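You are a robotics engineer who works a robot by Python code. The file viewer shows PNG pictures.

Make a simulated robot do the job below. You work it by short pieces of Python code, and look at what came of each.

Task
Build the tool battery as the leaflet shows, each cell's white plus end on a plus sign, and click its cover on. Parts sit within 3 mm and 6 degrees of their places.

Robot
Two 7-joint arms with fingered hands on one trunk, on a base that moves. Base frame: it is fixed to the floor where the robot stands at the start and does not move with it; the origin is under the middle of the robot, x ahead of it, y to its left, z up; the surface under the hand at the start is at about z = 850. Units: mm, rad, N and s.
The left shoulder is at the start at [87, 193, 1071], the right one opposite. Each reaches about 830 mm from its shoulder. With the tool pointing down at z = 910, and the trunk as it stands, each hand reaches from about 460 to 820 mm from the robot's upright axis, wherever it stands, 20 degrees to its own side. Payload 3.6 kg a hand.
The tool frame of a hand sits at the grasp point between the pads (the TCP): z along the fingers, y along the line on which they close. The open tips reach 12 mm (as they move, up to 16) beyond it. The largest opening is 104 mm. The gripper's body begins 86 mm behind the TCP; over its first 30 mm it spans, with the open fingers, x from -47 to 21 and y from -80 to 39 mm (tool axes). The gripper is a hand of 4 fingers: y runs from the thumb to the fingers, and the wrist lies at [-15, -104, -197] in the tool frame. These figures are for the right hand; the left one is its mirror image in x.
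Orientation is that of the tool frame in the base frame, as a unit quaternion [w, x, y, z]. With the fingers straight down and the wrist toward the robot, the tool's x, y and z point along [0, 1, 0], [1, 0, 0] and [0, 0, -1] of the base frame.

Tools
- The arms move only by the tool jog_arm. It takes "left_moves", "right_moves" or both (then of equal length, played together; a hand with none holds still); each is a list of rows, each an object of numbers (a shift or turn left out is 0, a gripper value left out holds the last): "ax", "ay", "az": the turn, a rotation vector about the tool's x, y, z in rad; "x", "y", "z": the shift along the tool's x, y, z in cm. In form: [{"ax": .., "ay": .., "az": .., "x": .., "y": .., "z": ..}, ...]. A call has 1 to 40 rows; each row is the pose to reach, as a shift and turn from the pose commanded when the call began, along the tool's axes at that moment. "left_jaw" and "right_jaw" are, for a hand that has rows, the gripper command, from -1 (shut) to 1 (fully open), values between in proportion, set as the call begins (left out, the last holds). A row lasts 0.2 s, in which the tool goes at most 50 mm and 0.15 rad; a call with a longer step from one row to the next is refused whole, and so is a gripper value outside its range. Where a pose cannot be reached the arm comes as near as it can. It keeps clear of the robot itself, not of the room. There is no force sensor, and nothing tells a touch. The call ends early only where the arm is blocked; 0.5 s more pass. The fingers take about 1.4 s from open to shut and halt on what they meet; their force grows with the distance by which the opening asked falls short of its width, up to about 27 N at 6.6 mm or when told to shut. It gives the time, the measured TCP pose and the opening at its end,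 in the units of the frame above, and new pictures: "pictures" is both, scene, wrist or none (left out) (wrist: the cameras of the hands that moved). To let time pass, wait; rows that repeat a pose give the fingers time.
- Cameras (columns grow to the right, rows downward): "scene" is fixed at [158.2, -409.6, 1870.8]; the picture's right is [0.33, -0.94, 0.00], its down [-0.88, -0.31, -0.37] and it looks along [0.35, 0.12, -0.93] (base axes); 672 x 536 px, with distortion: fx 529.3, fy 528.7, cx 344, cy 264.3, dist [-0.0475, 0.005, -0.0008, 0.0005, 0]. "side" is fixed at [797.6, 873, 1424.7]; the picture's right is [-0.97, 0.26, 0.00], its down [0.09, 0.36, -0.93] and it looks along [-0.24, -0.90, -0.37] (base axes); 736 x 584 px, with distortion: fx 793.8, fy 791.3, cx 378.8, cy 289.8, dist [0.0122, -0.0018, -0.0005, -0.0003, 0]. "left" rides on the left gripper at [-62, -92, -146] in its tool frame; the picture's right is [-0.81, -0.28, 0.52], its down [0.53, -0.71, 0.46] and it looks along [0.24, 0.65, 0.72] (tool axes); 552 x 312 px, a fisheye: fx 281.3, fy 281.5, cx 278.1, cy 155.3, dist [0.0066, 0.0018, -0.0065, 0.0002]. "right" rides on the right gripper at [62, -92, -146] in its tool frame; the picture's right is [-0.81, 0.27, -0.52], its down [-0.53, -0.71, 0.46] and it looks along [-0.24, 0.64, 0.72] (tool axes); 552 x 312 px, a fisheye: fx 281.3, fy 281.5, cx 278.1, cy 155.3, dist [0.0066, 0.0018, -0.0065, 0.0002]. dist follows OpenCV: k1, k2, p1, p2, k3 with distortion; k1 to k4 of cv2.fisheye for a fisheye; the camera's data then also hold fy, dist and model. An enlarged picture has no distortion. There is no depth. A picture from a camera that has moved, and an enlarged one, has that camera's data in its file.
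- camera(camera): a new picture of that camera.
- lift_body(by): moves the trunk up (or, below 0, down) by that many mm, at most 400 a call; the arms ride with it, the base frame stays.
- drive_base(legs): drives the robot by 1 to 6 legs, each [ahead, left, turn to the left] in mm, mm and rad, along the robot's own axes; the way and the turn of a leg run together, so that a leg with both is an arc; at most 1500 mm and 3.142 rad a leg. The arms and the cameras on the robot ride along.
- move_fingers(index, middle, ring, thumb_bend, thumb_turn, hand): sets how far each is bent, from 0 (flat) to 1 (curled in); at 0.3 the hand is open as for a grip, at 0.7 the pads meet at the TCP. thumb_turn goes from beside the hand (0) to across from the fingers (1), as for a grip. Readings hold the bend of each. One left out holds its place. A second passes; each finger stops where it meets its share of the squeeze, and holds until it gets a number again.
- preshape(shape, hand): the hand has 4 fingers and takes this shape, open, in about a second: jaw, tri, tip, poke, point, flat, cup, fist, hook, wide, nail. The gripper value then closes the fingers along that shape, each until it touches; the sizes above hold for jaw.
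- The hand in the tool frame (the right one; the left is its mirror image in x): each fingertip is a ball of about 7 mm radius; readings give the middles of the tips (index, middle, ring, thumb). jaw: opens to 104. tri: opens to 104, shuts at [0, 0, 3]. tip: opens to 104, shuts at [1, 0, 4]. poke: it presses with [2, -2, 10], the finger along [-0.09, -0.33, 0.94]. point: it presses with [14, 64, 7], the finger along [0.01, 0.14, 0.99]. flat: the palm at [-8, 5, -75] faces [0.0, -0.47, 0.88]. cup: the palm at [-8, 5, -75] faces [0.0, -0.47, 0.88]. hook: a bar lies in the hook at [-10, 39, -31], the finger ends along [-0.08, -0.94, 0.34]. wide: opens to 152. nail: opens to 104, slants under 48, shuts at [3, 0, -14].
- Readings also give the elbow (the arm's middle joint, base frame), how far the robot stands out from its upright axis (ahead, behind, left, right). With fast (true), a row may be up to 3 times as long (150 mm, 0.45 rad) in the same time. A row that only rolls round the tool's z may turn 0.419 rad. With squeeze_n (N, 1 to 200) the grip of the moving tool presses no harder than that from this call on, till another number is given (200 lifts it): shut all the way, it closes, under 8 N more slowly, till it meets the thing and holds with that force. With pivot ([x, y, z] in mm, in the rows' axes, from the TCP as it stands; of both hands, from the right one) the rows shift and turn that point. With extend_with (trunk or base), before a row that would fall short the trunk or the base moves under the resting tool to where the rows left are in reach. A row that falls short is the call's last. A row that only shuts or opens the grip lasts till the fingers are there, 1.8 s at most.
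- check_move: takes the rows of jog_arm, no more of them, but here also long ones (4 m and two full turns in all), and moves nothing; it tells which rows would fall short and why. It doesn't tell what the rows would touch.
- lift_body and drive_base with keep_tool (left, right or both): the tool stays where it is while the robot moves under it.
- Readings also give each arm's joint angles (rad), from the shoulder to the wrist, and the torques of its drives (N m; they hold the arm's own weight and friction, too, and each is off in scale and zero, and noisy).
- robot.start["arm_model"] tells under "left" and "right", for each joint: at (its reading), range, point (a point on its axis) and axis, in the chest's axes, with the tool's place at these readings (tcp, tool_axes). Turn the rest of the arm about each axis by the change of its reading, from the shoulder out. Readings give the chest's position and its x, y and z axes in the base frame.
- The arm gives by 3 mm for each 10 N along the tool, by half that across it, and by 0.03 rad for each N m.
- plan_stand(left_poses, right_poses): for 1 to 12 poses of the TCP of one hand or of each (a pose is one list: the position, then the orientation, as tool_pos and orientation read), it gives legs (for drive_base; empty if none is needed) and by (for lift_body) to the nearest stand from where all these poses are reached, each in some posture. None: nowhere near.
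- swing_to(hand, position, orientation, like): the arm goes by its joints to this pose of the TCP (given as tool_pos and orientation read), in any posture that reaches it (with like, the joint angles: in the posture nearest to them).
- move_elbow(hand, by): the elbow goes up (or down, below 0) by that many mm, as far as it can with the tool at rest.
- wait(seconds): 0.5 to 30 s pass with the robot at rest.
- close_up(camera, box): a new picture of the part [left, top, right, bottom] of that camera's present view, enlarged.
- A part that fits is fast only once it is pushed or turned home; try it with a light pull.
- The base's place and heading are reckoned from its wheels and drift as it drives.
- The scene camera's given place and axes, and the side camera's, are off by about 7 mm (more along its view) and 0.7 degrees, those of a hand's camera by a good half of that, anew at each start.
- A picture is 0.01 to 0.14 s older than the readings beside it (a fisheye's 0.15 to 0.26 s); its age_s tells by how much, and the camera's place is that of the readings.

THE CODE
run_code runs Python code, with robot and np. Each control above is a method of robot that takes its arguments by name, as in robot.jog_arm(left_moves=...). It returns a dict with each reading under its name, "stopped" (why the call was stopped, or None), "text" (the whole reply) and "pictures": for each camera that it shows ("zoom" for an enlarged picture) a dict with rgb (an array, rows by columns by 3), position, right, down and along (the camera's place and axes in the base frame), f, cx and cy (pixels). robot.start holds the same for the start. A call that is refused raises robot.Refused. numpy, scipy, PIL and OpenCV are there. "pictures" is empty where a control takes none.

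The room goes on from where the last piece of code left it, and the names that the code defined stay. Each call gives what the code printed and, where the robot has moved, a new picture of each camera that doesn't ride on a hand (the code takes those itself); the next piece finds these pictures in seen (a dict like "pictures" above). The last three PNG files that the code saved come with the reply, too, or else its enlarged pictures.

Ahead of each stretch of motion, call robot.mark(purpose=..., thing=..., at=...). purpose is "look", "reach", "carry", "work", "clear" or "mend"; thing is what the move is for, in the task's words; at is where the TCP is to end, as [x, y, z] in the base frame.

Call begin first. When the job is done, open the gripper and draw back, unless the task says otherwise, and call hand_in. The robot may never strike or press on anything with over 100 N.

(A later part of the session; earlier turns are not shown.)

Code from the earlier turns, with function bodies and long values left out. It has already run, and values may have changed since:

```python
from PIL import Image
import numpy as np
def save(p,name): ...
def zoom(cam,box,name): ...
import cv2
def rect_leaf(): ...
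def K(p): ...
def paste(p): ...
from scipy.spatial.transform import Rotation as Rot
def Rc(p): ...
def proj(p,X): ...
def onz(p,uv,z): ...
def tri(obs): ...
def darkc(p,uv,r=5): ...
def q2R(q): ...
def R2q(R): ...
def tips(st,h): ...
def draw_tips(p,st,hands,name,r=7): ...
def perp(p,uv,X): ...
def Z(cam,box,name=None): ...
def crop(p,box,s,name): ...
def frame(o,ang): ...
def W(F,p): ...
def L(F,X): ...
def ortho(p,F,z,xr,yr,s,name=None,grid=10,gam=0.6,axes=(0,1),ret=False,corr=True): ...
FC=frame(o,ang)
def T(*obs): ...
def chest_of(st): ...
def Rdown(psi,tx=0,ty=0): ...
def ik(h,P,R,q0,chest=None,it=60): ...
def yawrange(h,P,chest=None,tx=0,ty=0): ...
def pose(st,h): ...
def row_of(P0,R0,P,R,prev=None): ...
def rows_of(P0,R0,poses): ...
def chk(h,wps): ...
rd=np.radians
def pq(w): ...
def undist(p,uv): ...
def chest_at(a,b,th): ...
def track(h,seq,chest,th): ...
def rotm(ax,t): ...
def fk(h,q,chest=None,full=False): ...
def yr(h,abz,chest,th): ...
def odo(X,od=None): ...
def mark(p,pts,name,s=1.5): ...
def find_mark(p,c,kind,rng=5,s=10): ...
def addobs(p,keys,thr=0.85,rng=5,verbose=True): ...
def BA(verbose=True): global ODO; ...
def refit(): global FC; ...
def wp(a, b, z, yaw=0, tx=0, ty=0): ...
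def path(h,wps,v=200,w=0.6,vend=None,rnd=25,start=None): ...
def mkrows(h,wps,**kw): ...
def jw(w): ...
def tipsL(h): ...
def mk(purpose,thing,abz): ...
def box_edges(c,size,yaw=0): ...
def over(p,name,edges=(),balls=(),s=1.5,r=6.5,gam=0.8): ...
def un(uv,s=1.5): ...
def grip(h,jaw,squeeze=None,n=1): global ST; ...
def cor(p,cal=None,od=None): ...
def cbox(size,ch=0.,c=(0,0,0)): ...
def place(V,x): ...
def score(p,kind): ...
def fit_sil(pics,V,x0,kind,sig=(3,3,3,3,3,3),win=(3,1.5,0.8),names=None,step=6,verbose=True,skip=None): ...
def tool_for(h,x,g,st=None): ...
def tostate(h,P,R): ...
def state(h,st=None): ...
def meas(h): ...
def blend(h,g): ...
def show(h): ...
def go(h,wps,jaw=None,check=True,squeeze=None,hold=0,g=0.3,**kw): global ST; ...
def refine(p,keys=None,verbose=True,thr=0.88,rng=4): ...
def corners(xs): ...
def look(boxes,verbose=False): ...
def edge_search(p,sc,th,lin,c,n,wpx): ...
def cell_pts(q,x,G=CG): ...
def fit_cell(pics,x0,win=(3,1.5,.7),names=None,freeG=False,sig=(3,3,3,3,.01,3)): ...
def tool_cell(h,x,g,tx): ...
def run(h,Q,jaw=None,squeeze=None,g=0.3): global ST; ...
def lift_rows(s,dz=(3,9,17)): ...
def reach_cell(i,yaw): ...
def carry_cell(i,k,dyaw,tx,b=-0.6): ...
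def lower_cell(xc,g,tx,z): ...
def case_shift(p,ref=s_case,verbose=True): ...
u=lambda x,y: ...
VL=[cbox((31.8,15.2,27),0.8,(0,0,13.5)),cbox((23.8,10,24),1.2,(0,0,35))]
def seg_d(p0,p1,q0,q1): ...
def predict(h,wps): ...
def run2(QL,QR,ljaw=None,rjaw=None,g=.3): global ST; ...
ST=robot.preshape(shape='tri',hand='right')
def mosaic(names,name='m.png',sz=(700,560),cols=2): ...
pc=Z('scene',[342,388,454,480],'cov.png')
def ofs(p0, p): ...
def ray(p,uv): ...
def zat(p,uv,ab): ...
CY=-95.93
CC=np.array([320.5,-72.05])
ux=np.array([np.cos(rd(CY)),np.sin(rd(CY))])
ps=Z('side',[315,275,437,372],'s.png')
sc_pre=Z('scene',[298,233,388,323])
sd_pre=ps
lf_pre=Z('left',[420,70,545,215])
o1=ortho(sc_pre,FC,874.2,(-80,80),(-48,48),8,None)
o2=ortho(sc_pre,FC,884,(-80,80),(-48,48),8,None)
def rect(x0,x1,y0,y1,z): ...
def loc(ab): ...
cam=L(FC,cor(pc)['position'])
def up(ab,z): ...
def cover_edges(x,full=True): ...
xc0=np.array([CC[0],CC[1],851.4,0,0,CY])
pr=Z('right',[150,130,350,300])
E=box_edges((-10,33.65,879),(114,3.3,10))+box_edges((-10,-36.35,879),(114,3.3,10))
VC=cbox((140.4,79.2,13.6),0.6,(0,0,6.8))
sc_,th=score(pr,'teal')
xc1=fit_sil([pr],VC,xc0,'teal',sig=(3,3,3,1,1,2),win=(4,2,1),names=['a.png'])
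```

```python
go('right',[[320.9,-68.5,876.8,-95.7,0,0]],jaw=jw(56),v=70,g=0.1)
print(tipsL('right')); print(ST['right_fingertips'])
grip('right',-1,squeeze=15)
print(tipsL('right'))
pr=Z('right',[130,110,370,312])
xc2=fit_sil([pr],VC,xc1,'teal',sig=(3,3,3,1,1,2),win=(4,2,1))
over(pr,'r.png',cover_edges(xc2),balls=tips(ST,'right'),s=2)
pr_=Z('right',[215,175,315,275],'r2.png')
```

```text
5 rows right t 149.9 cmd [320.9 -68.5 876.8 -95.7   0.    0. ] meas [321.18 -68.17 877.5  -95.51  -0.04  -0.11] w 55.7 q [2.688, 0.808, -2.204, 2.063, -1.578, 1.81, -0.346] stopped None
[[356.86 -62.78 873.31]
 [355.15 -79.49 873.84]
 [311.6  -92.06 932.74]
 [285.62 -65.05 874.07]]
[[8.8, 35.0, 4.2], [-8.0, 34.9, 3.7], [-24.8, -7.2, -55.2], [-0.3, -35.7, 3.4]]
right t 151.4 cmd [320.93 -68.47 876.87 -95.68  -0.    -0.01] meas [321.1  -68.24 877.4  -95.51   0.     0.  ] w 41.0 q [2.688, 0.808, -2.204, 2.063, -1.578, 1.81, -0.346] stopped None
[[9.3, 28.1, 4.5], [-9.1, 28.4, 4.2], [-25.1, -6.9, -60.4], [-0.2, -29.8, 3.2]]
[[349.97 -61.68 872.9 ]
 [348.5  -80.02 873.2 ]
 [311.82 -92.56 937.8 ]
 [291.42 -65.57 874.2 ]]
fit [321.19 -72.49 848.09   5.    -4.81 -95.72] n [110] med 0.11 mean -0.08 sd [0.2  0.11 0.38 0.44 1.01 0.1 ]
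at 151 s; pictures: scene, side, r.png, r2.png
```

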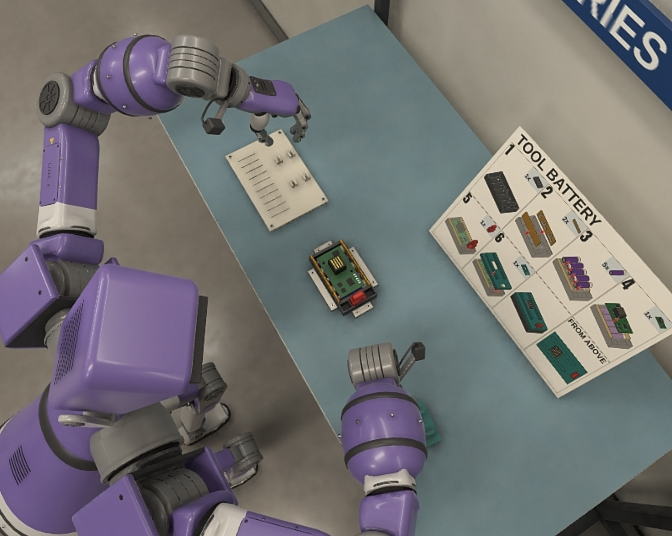

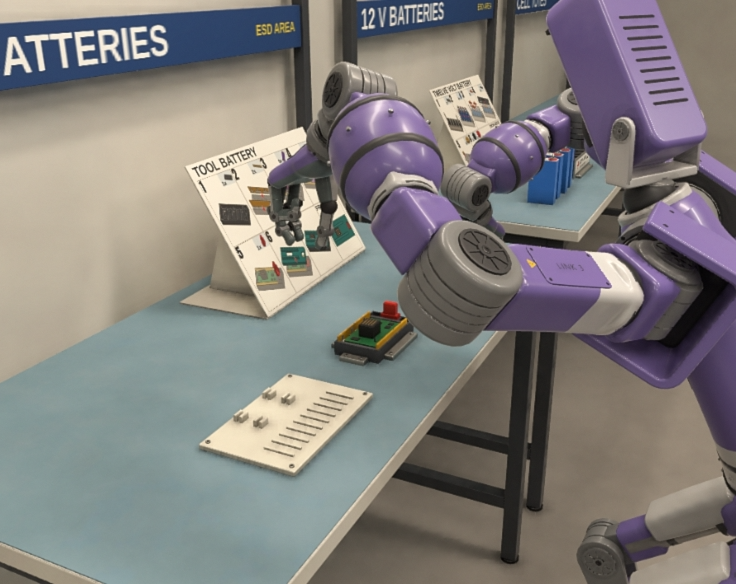

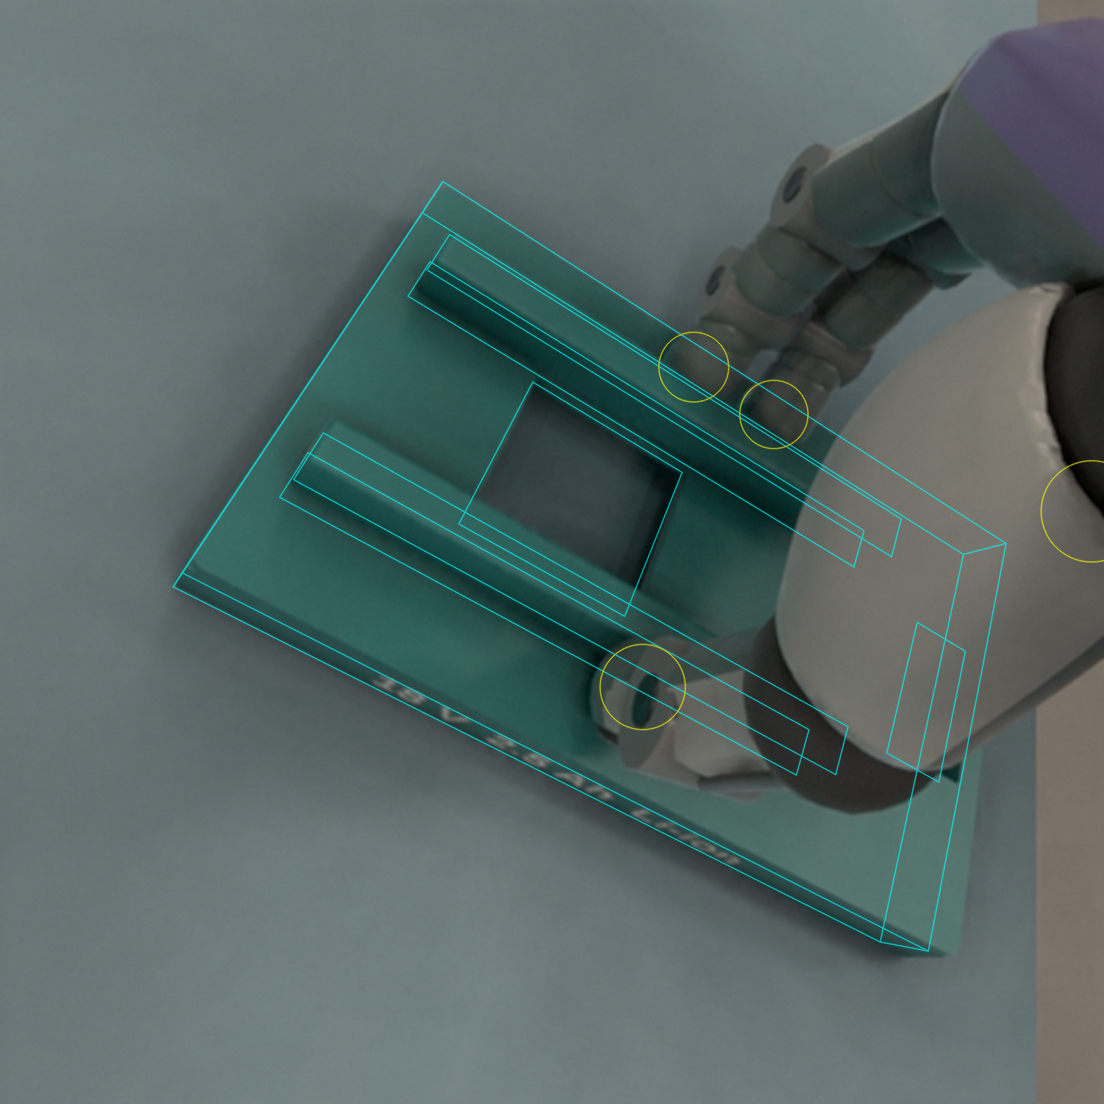

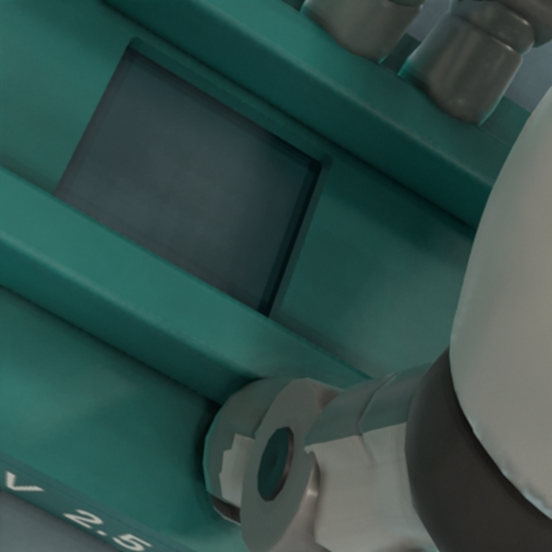

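```python
_score=score
def score(p,kind):
    if kind!='teal': return _score(p,kind)
    f=cv2.GaussianBlur(p['rgb'].astype(np.float32),(0,0),0.7); r,g,b=f[...,0],f[...,1],f[...,2]; s=r+g+b+30
    v=(np.minimum(g,b)-r)/s
    return cv2.morphologyEx(v,cv2.MORPH_CLOSE,cv2.getStructuringElement(cv2.MORPH_ELLIPSE,(11,11))),0.11
xc2=fit_sil([pr],VC,xc1,'teal',sig=(3,3,1,.5,.5,2),win=(4,2,1),names=['a.png'])
xg=np.array([xc2[0],xc2[1],851.4,0,0,np.degrees(Rot.from_rotvec(rd(xc2[3:])).as_euler('zyx')[0])]); print(xg)
tg=tool_for('right',xg,[-0.4,-0.6,908,0,0,0]); print(tg)
s=state('right')
Q0=lift_rows(s,(3,9,17))
Q1,_=path('right',[[s[0]-25,s[1]+5,955,s[3]+8,0,0],[tg[0]+25,tg[1]-5,955,tg[3]-6,0,0],tg],v=180,w=0.6,rnd=30,start=Q0[-1])
Q=np.vstack([Q0,Q1,Q1[-1:]]); print(len(Q))
P0,R0=wp(*state('right')); print(robot.check_move(right_moves=rows_of(P0,R0,[wp(*q) for q in Q]))['text'])
print(predict('right',[[s[0]-25,s[1]+5,955,s[3]+8,0,0],[tg[0]+25,tg[1]-5,955,tg[3]-6,0,0],tg])[:2])
```

```text
fit [318.9  -72.39 852.83   0.74  -0.36 -95.96] n [114] med 0.07 mean -0.07 sd [0.26 0.09 0.55 0.42 0.72 0.09]
[318.9  -72.39 851.4    0.     0.   -95.96]
[ -4.51   1.01 933.47   0.28  -0.    -0.01]
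22
every row is in reach
right fingertips at the last pose, as now bent (base frame): [[533.0, -302.0, 929.0], [522.0, -316.0, 929.0], [485.0, -306.0, 994.0], [483.0, -272.0, 930.0]]
(array([ 2.62,  0.25, -1.86,  1.87, -1.85,  1.31, -1.46]), np.float64(0.000149672302560296))
at 151 s; pictures: scene, side, a.png
```

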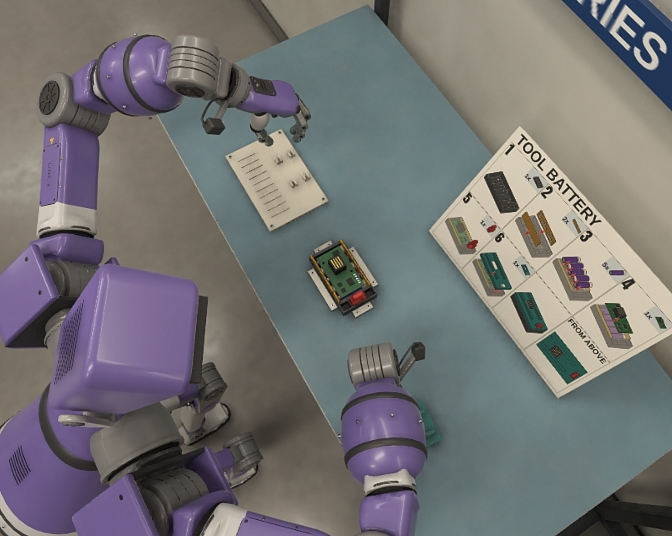

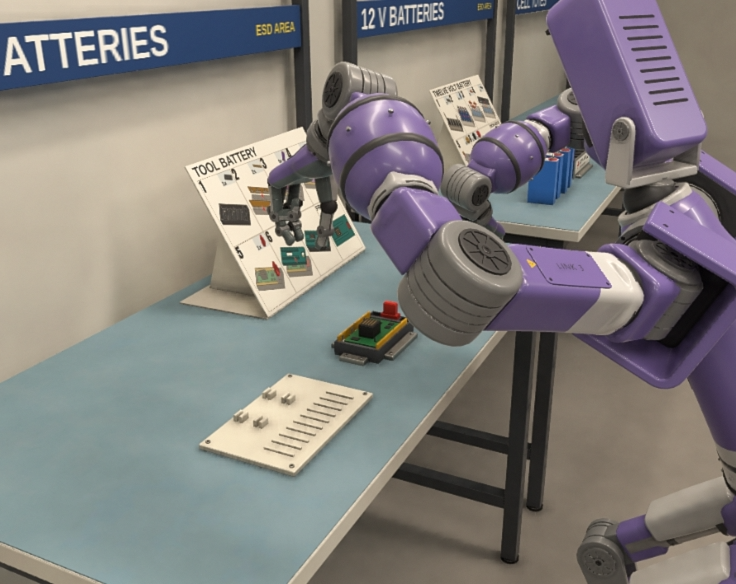

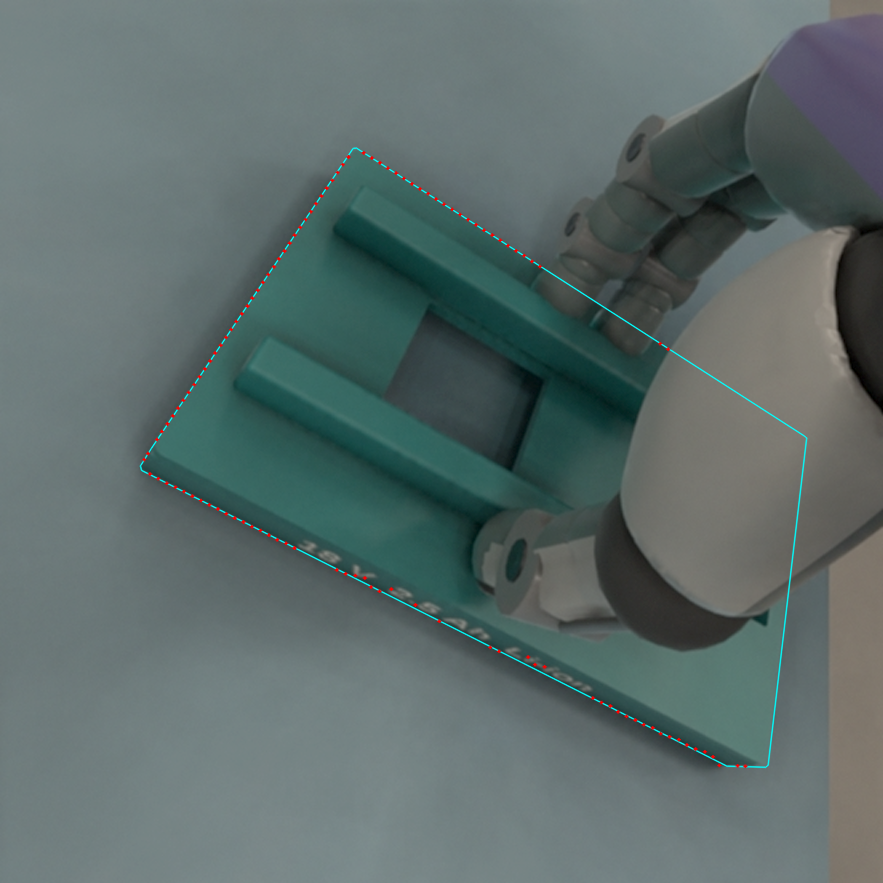

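```python
xg[0]=319.7
tg=tool_for('right',xg,[-0.4,-0.6,906,0,0,0]); print(tg)
Q1,_=path('right',[[s[0]-25,s[1]+5,955,s[3]+8,0,0],[tg[0]+25,tg[1]-5,955,tg[3]-6,0,0],tg],v=180,w=0.6,rnd=30,start=Q0[-1])
Q=np.vstack([Q0,Q1,Q1[-1:]])
mk('carry','cover',[tg[0],tg[1],900])
run('right',Q)
print(ST['right_fingertips'])
BXC=[('right',[120,100,380,312]),('left',[405,50,550,215]),('scene',[295,230,395,330]),('side',[315,265,437,372])]
pics=look(BXC,True)
xc3=fit_sil(pics,VC,[-0.4,-0.6,906,0,0,0],'teal',sig=(3,3,3,3,3,3),win=(5,2,1),names=['a.png','b.png','c.png','d.png'])
mosaic(['a.png','b.png','c.png','d.png'],sz=(800,700))
```

```text
[ -4.43   0.21 931.47   0.28  -0.    -0.01]
22 rows right t 156.0 cmd [ -4.43   0.21 931.47   0.28  -0.    -0.01] meas [ -5.44  -0.64 930.5    0.08  -0.1   -0.05] w 39.8 q [2.578, 0.262, -1.822, 1.873, -1.888, 1.354, -1.457] stopped None
[[9.8, 27.0, 4.1], [-9.2, 27.7, 3.0], [-24.4, -3.8, -66.7], [1.1, -29.3, 3.0]]
right 3 marks shift [0.43 0.85 1.46] rot [-0.35 -0.16 -2.7 ] case None rms 0.04
left 4 marks shift [ 1.62  1.99 -0.58] rot [-0.    1.76  0.28] case None rms 0.03
scene 1 marks shift [-0.09  0.09  0.04] rot [ 0.  0. -0.] case None rms 0.01
side 4 marks shift [-0.17 -0.09 -0.15] rot [-0.05 -0.07 -0.  ] case None rms 0.06
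fit [ -0.68  -0.89 904.01   1.64   0.19  -1.3 ] n [120, 86, 41, 116] med 0.34 mean 0.03 sd [0.05 0.05 0.07 0.09 0.07 0.05]
at 156 s; pictures: scene, side, m.png
```

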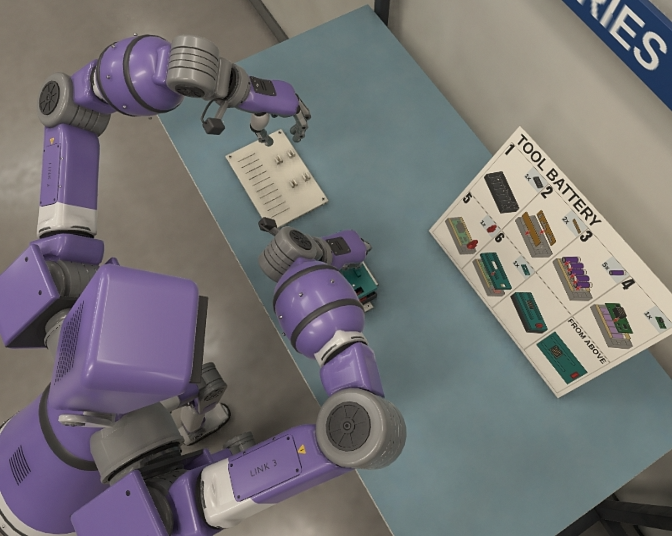

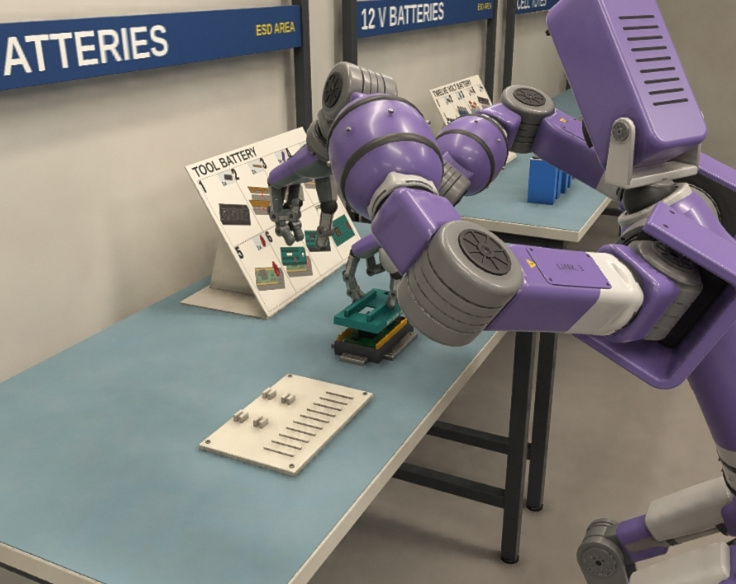

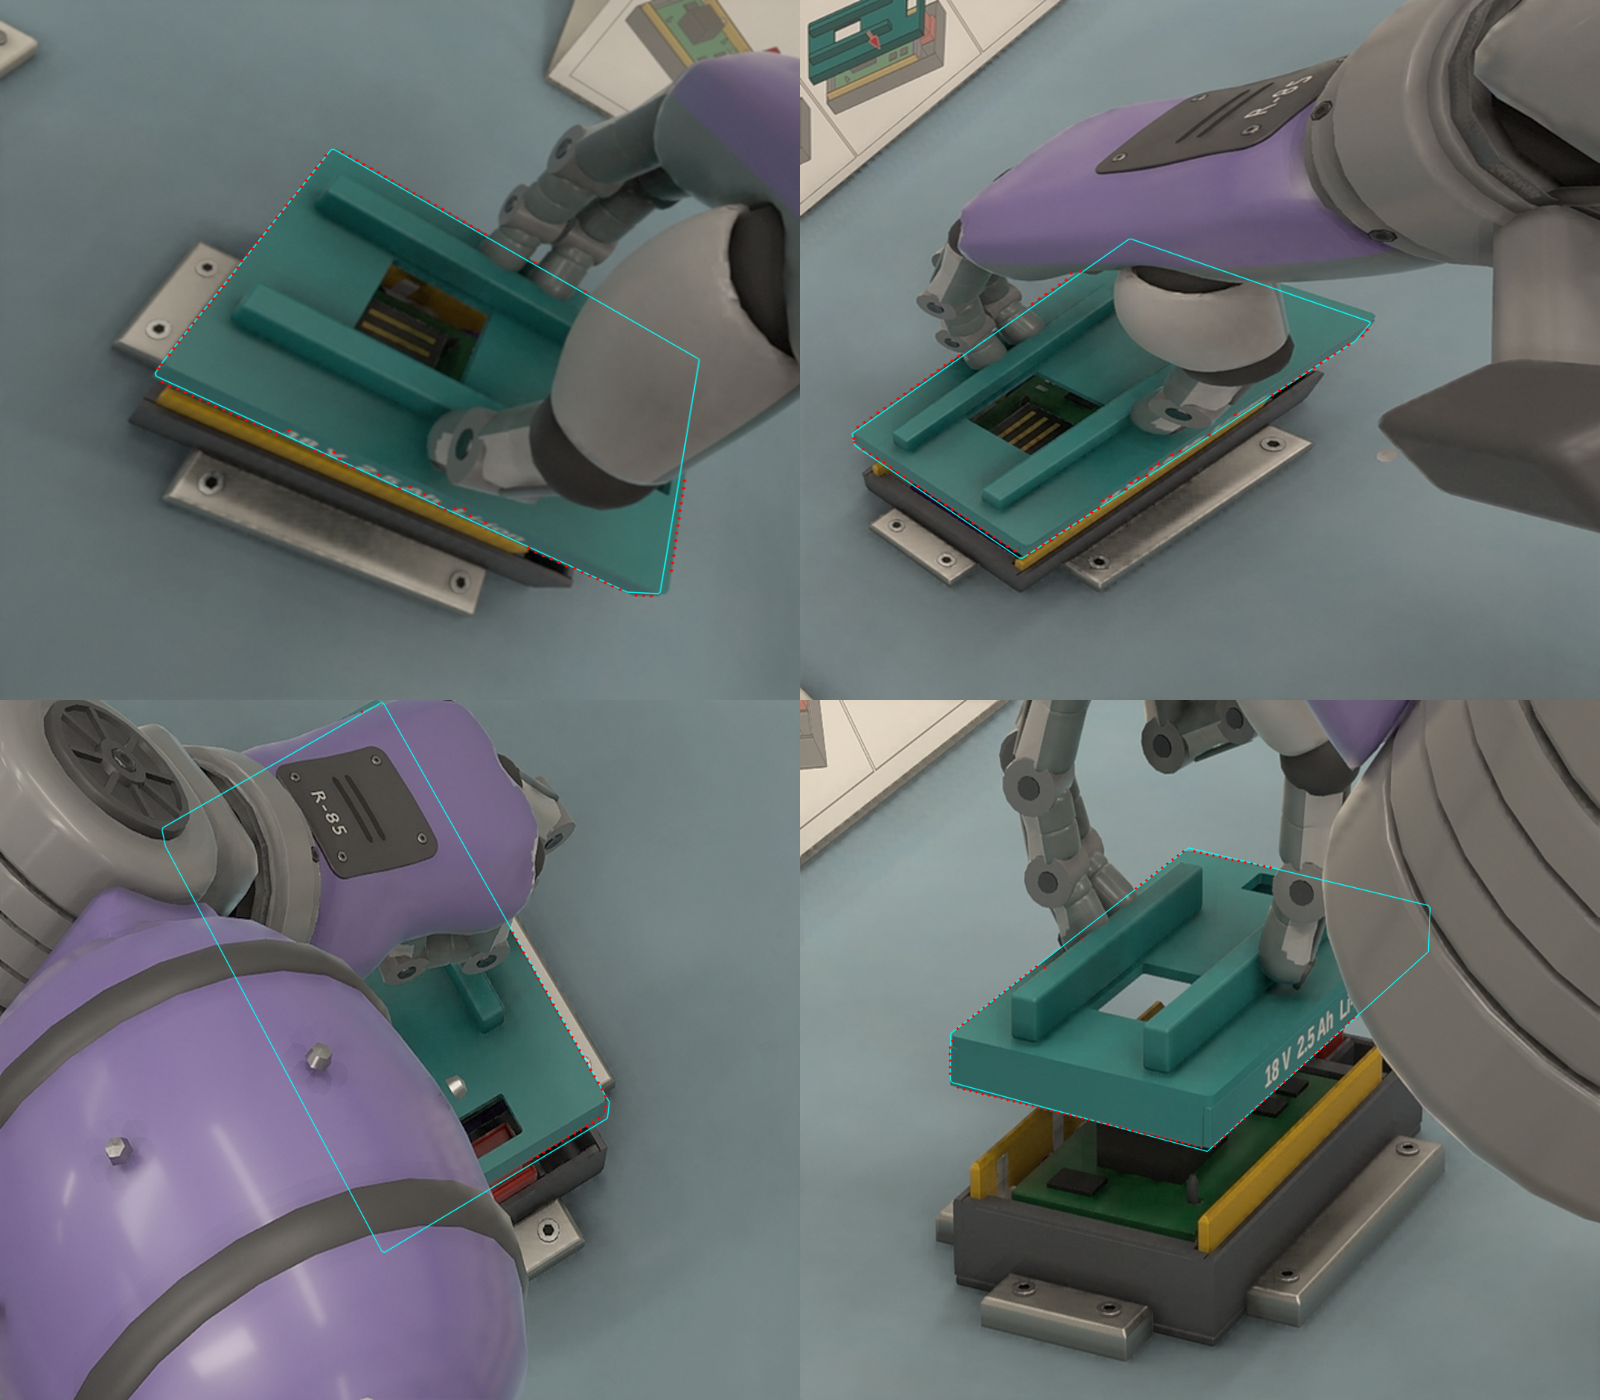

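```python
for idx in [(2,3),(1,2,3),(0,2,3),(0,1),(0,3),(1,3)]:
    print(idx,end=' '); x=fit_sil([pics[i] for i in idx],VC,xc3,'teal',sig=(3,3,3,3,3,3),win=(4,2,1))
xc4=fit_sil([pics[2],pics[3]],VC,xc3,'teal',win=(4,2,1))
over(pics[3],'s.png',cover_edges(xc4),s=2); over(pics[2],'sc.png',cover_edges(xc4),s=2); over(pics[1],'l.png',cover_edges(xc4),s=2.4)
```

```text
(2, 3) fit [ -1.81  -1.24 904.38   1.38   0.24  -1.04] n [47, 122] med 0.10 mean -0.05 sd [0.07 0.06 0.06 0.11 0.06 0.06]
(1, 2, 3) fit [  0.54  -0.87 903.36   0.61   0.05  -1.35] n [91, 26, 128] med 0.13 mean 0.09 sd [0.07 0.05 0.06 0.11 0.05 0.04]
(0, 2, 3) fit [ -0.74  -1.33 904.05   0.79   0.08  -1.05] n [118, 43, 122] med 0.14 mean 0.15 sd [0.05 0.05 0.05 0.12 0.05 0.04]
(0, 1) fit [ -0.67  -1.56 906.47   0.1    0.56  -1.25] n [133, 102] med 0.22 mean 0.04 sd [0.07 0.07 0.14 0.28 0.16 0.06]
(0, 3) fit [ -0.67  -1.47 904.02   0.6    0.05  -1.15] n [117, 122] med 0.10 mean 0.27 sd [0.04 0.06 0.05 0.1  0.05 0.05]
(1, 3) fit [  0.65   0.4  902.97   1.77   0.25  -0.94] n [99, 118] med 0.21 mean 0.17 sd [0.07 0.09 0.09 0.1  0.06 0.08]
fit [ -1.81  -1.24 904.38   1.38   0.24  -1.04] n [47, 122] med 0.10 mean -0.05 sd [0.07 0.06 0.06 0.11 0.06 0.06]
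at 156 s; pictures: s.png, sc.png, l.png
```

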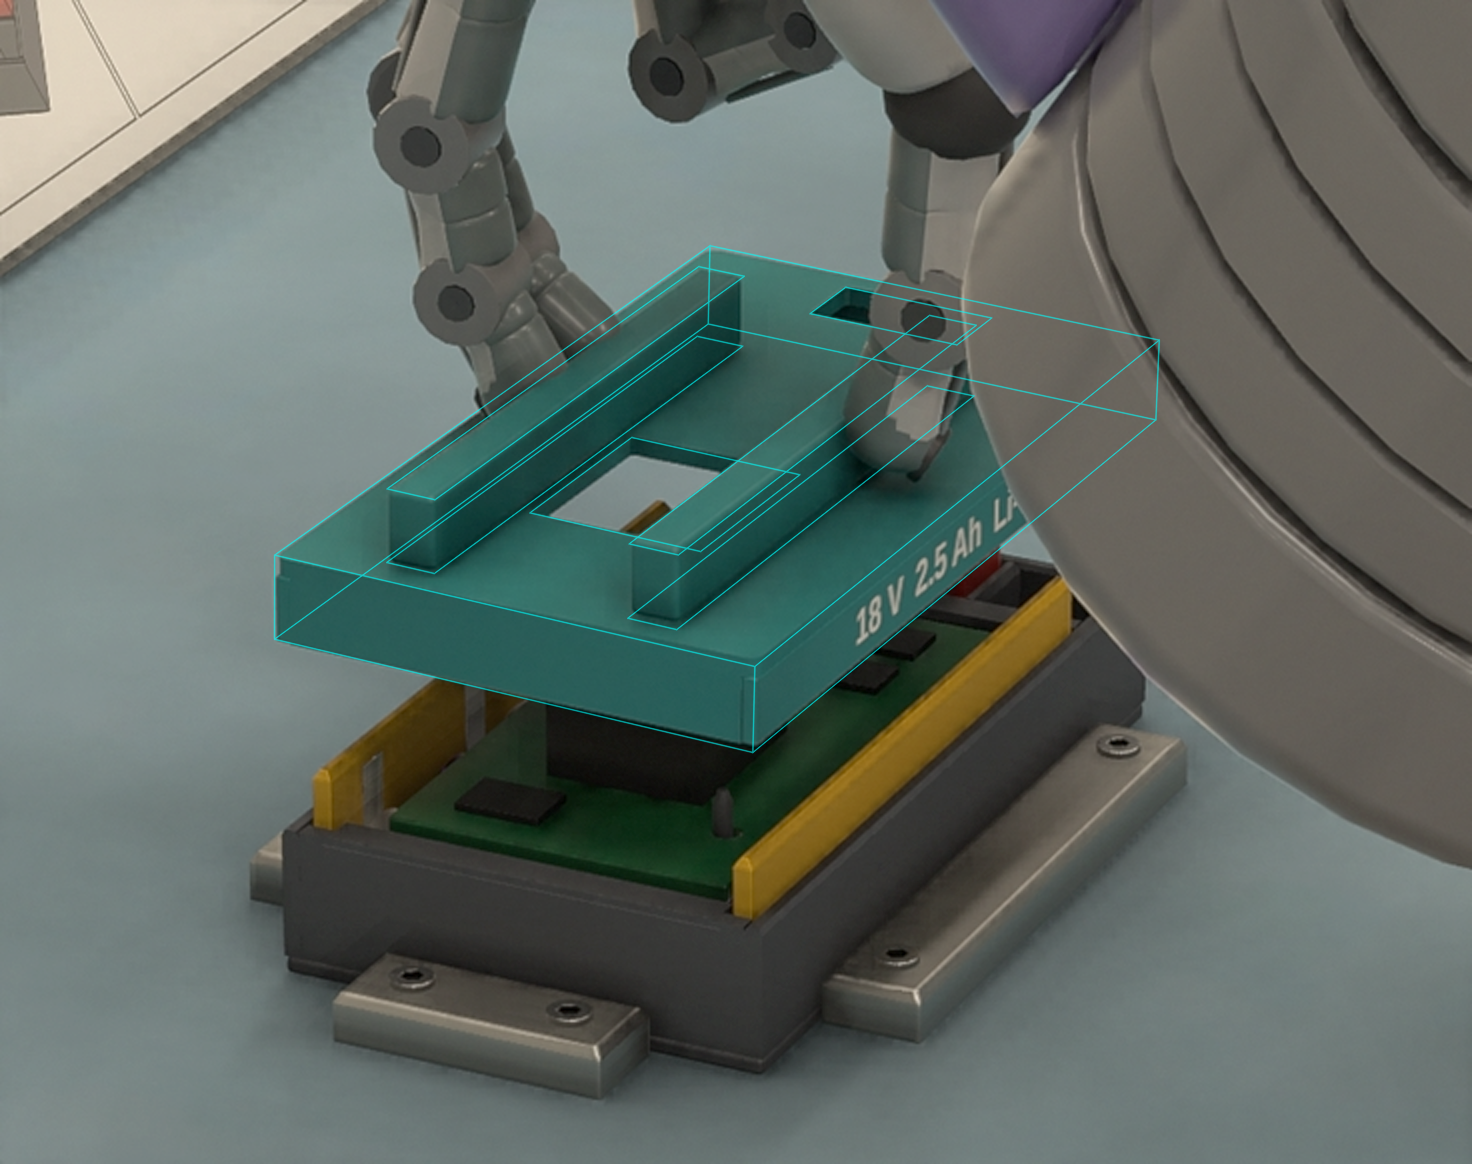

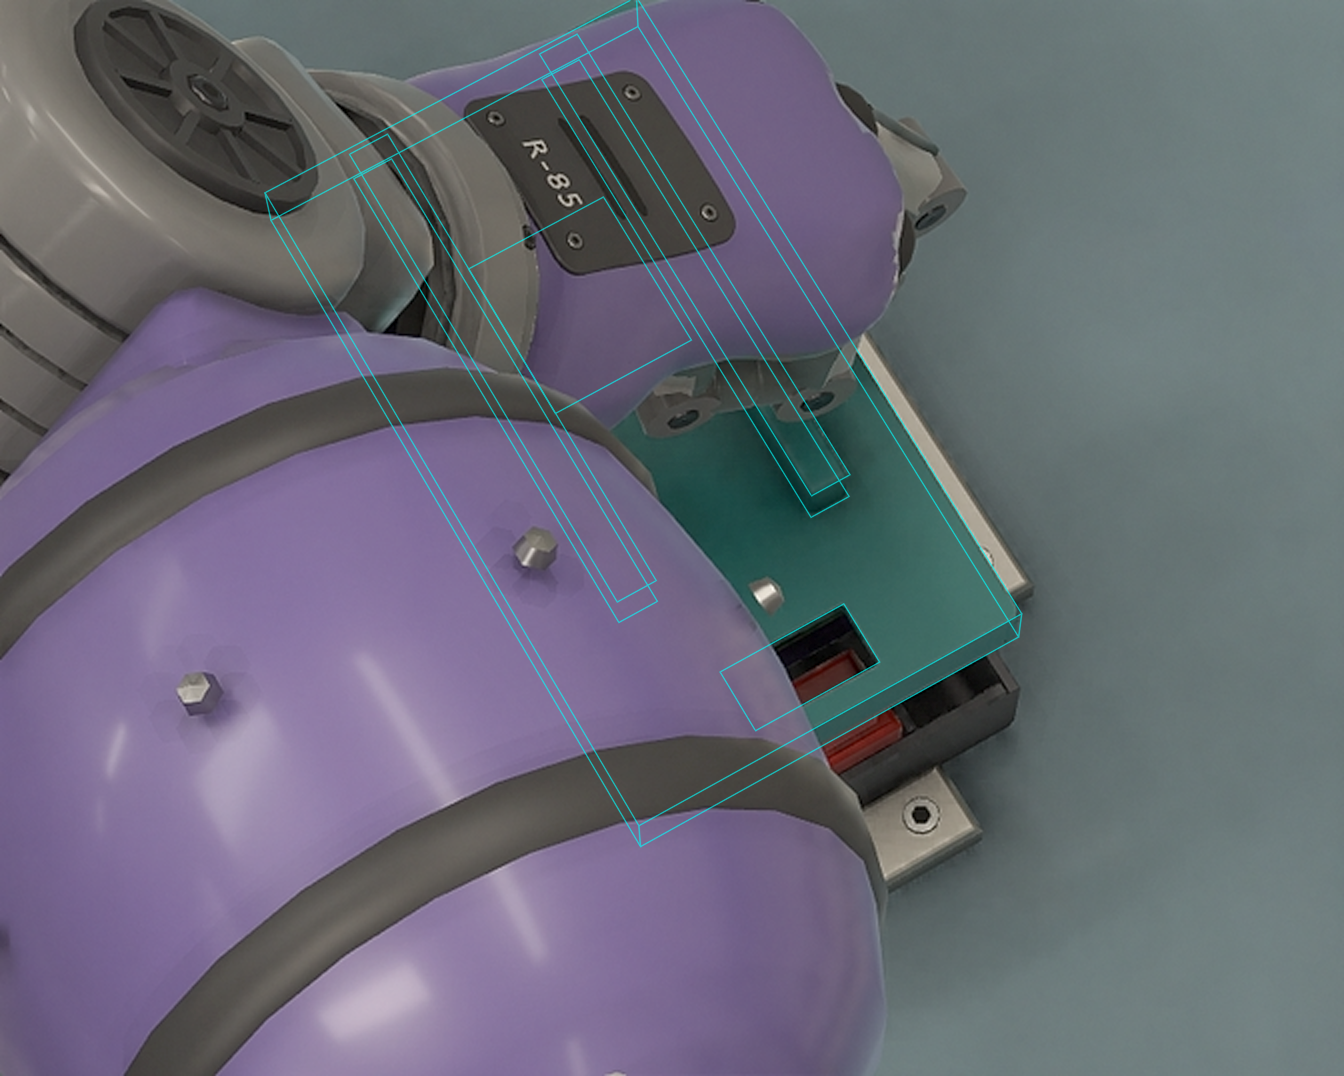

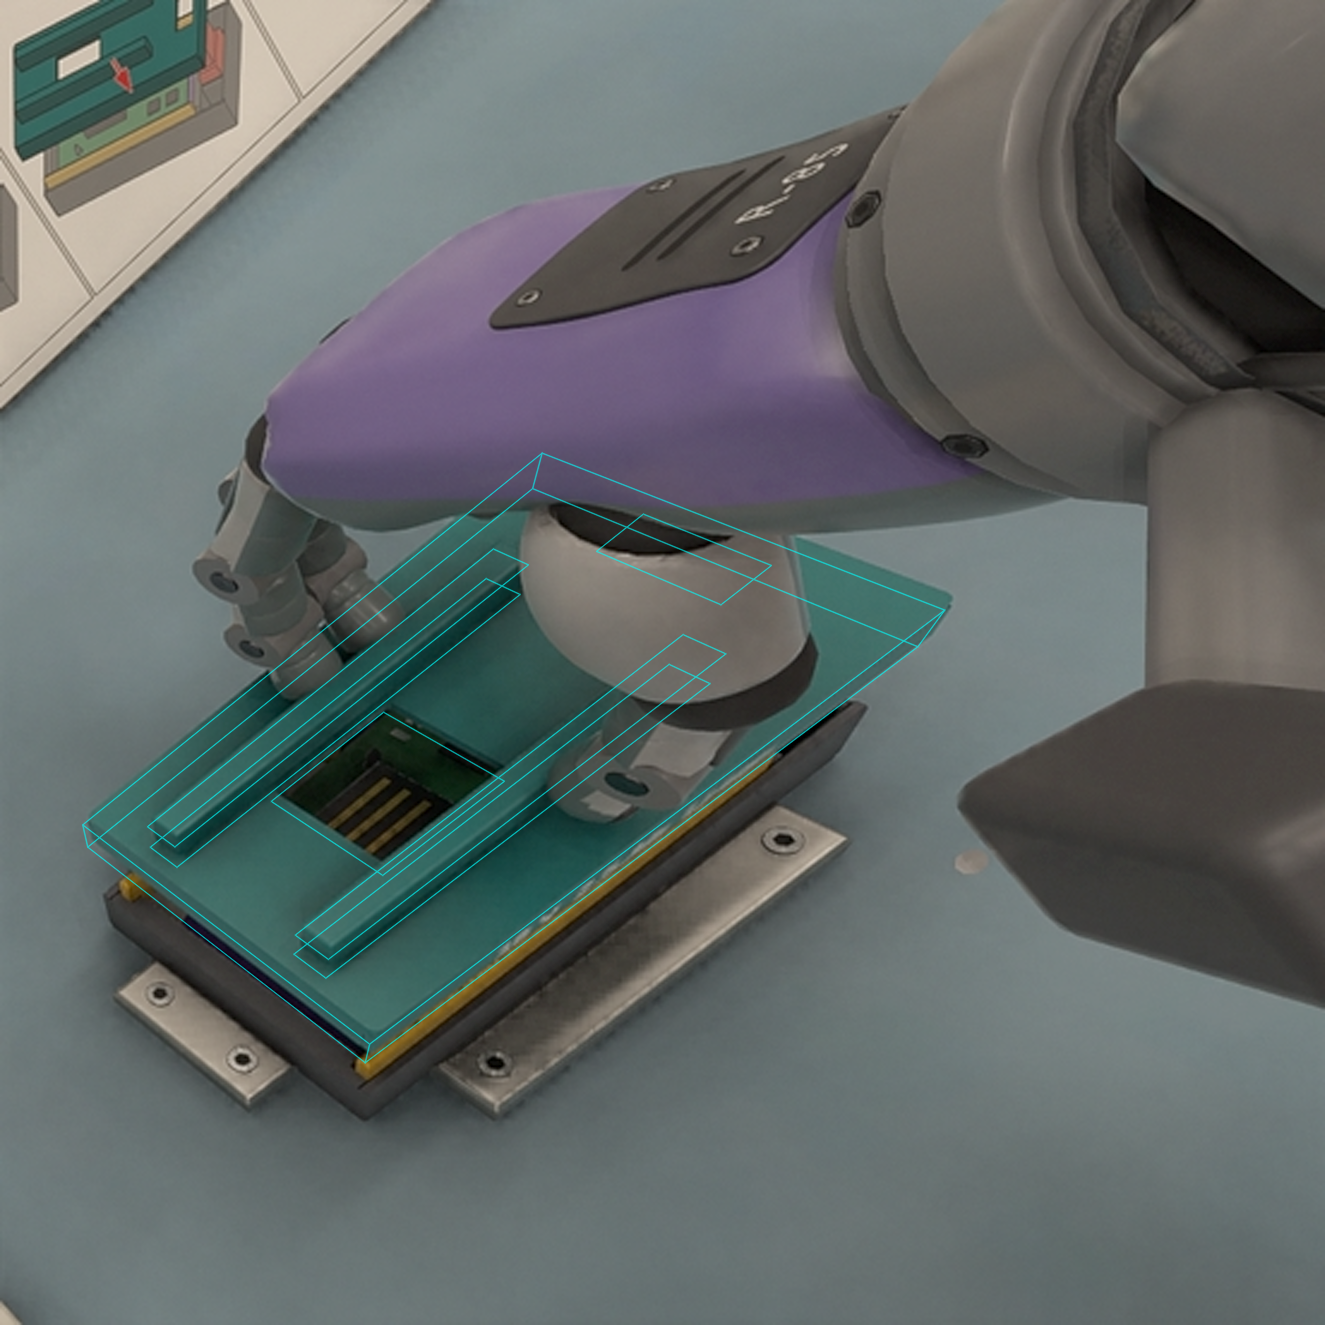

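```python
pics=look(BXC[2:],True)
xc4=fit_sil(pics,VC,xc4,'teal',win=(3,2,1))
tg=tool_for('right',xc4,[-0.3,-0.6,892.5,0,0,0]); print(tg, state('right'))
mid=tg.copy(); mid[2]+=5
go('right',[mid,tg],v=25,w=0.15,rnd=3,hold=1)
pics=look(BXC,True)
for idx in [(2,3),(0,1,2,3),(0,1)]:
    print(idx,end=' '); x=fit_sil([pics[i] for i in idx],VC,[-0.3,-0.6,892.5,0,0,0],'teal',win=(3,2,1))
    if idx==(2,3): xc5=x
over(pics[3],'s.png',cover_edges(xc5),s=1.6); over(pics[2],'sc.png',cover_edges(xc5),s=1.6); over(pics[1],'l.png',cover_edges(xc5),s=2)
```

```text
scene 1 marks shift [-0.09  0.09  0.04] rot [ 0.  0. -0.] case None rms 0.01
side 4 marks shift [-0.15 -0.07 -0.17] rot [-0.04 -0.01  0.03] case None rms 0.06
fit [ -1.81  -1.24 904.37   1.38   0.24  -1.04] n [47, 122] med 0.11 mean -0.06 sd [0.07 0.06 0.06 0.12 0.06 0.06]
[ -3.36   1.19 919.26   1.26   1.35  -0.25] [ -4.73  -0.04 931.18   0.22  -0.03  -0.02]
7 rows right t 157.5 cmd [ -3.36   1.19 919.26   1.25   1.35  -0.25] meas [ -3.24   2.02 919.9    1.36   1.43  -0.33] w 39.4 q [2.553, 0.271, -1.833, 1.859, -1.89, 1.33, -1.497] stopped None
right 3 marks shift [-0.37 -0.08  0.54] rot [ 0.16  0.06 -0.15] case None rms 0.01
left 3 marks shift [ 1.9   1.88 -0.5 ] rot [-0.05  0.42 -0.06] case None rms 0.02
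scene 1 marks shift [-0.09  0.09  0.04] rot [ 0.  0. -0.] case None rms 0.01
side 3 marks shift [-0.16 -0.07 -0.14] rot [-0.08 -0.07 -0.01] case None rms 0.06
(2, 3) fit [  1.02   1.08 892.82   0.02   0.19   1.62] n [44, 117] med 0.09 mean 0.04 sd [0.07 0.06 0.06 0.1  0.06 0.06]
(0, 1, 2, 3) fit [  1.02   0.92 893.01  -0.02   0.15   1.63] n [125, 103, 44, 117] med 0.21 mean 0.12 sd [0.04 0.05 0.06 0.09 0.06 0.05]
(0, 1) fit [  1.01   0.18 894.24  -0.1   -0.02   1.54] n [117, 90] med 0.11 mean -0.00 sd [0.06 0.07 0.11 0.23 0.14 0.05]
at 158 s; pictures: scene, side, s.png, sc.png, l.png
```

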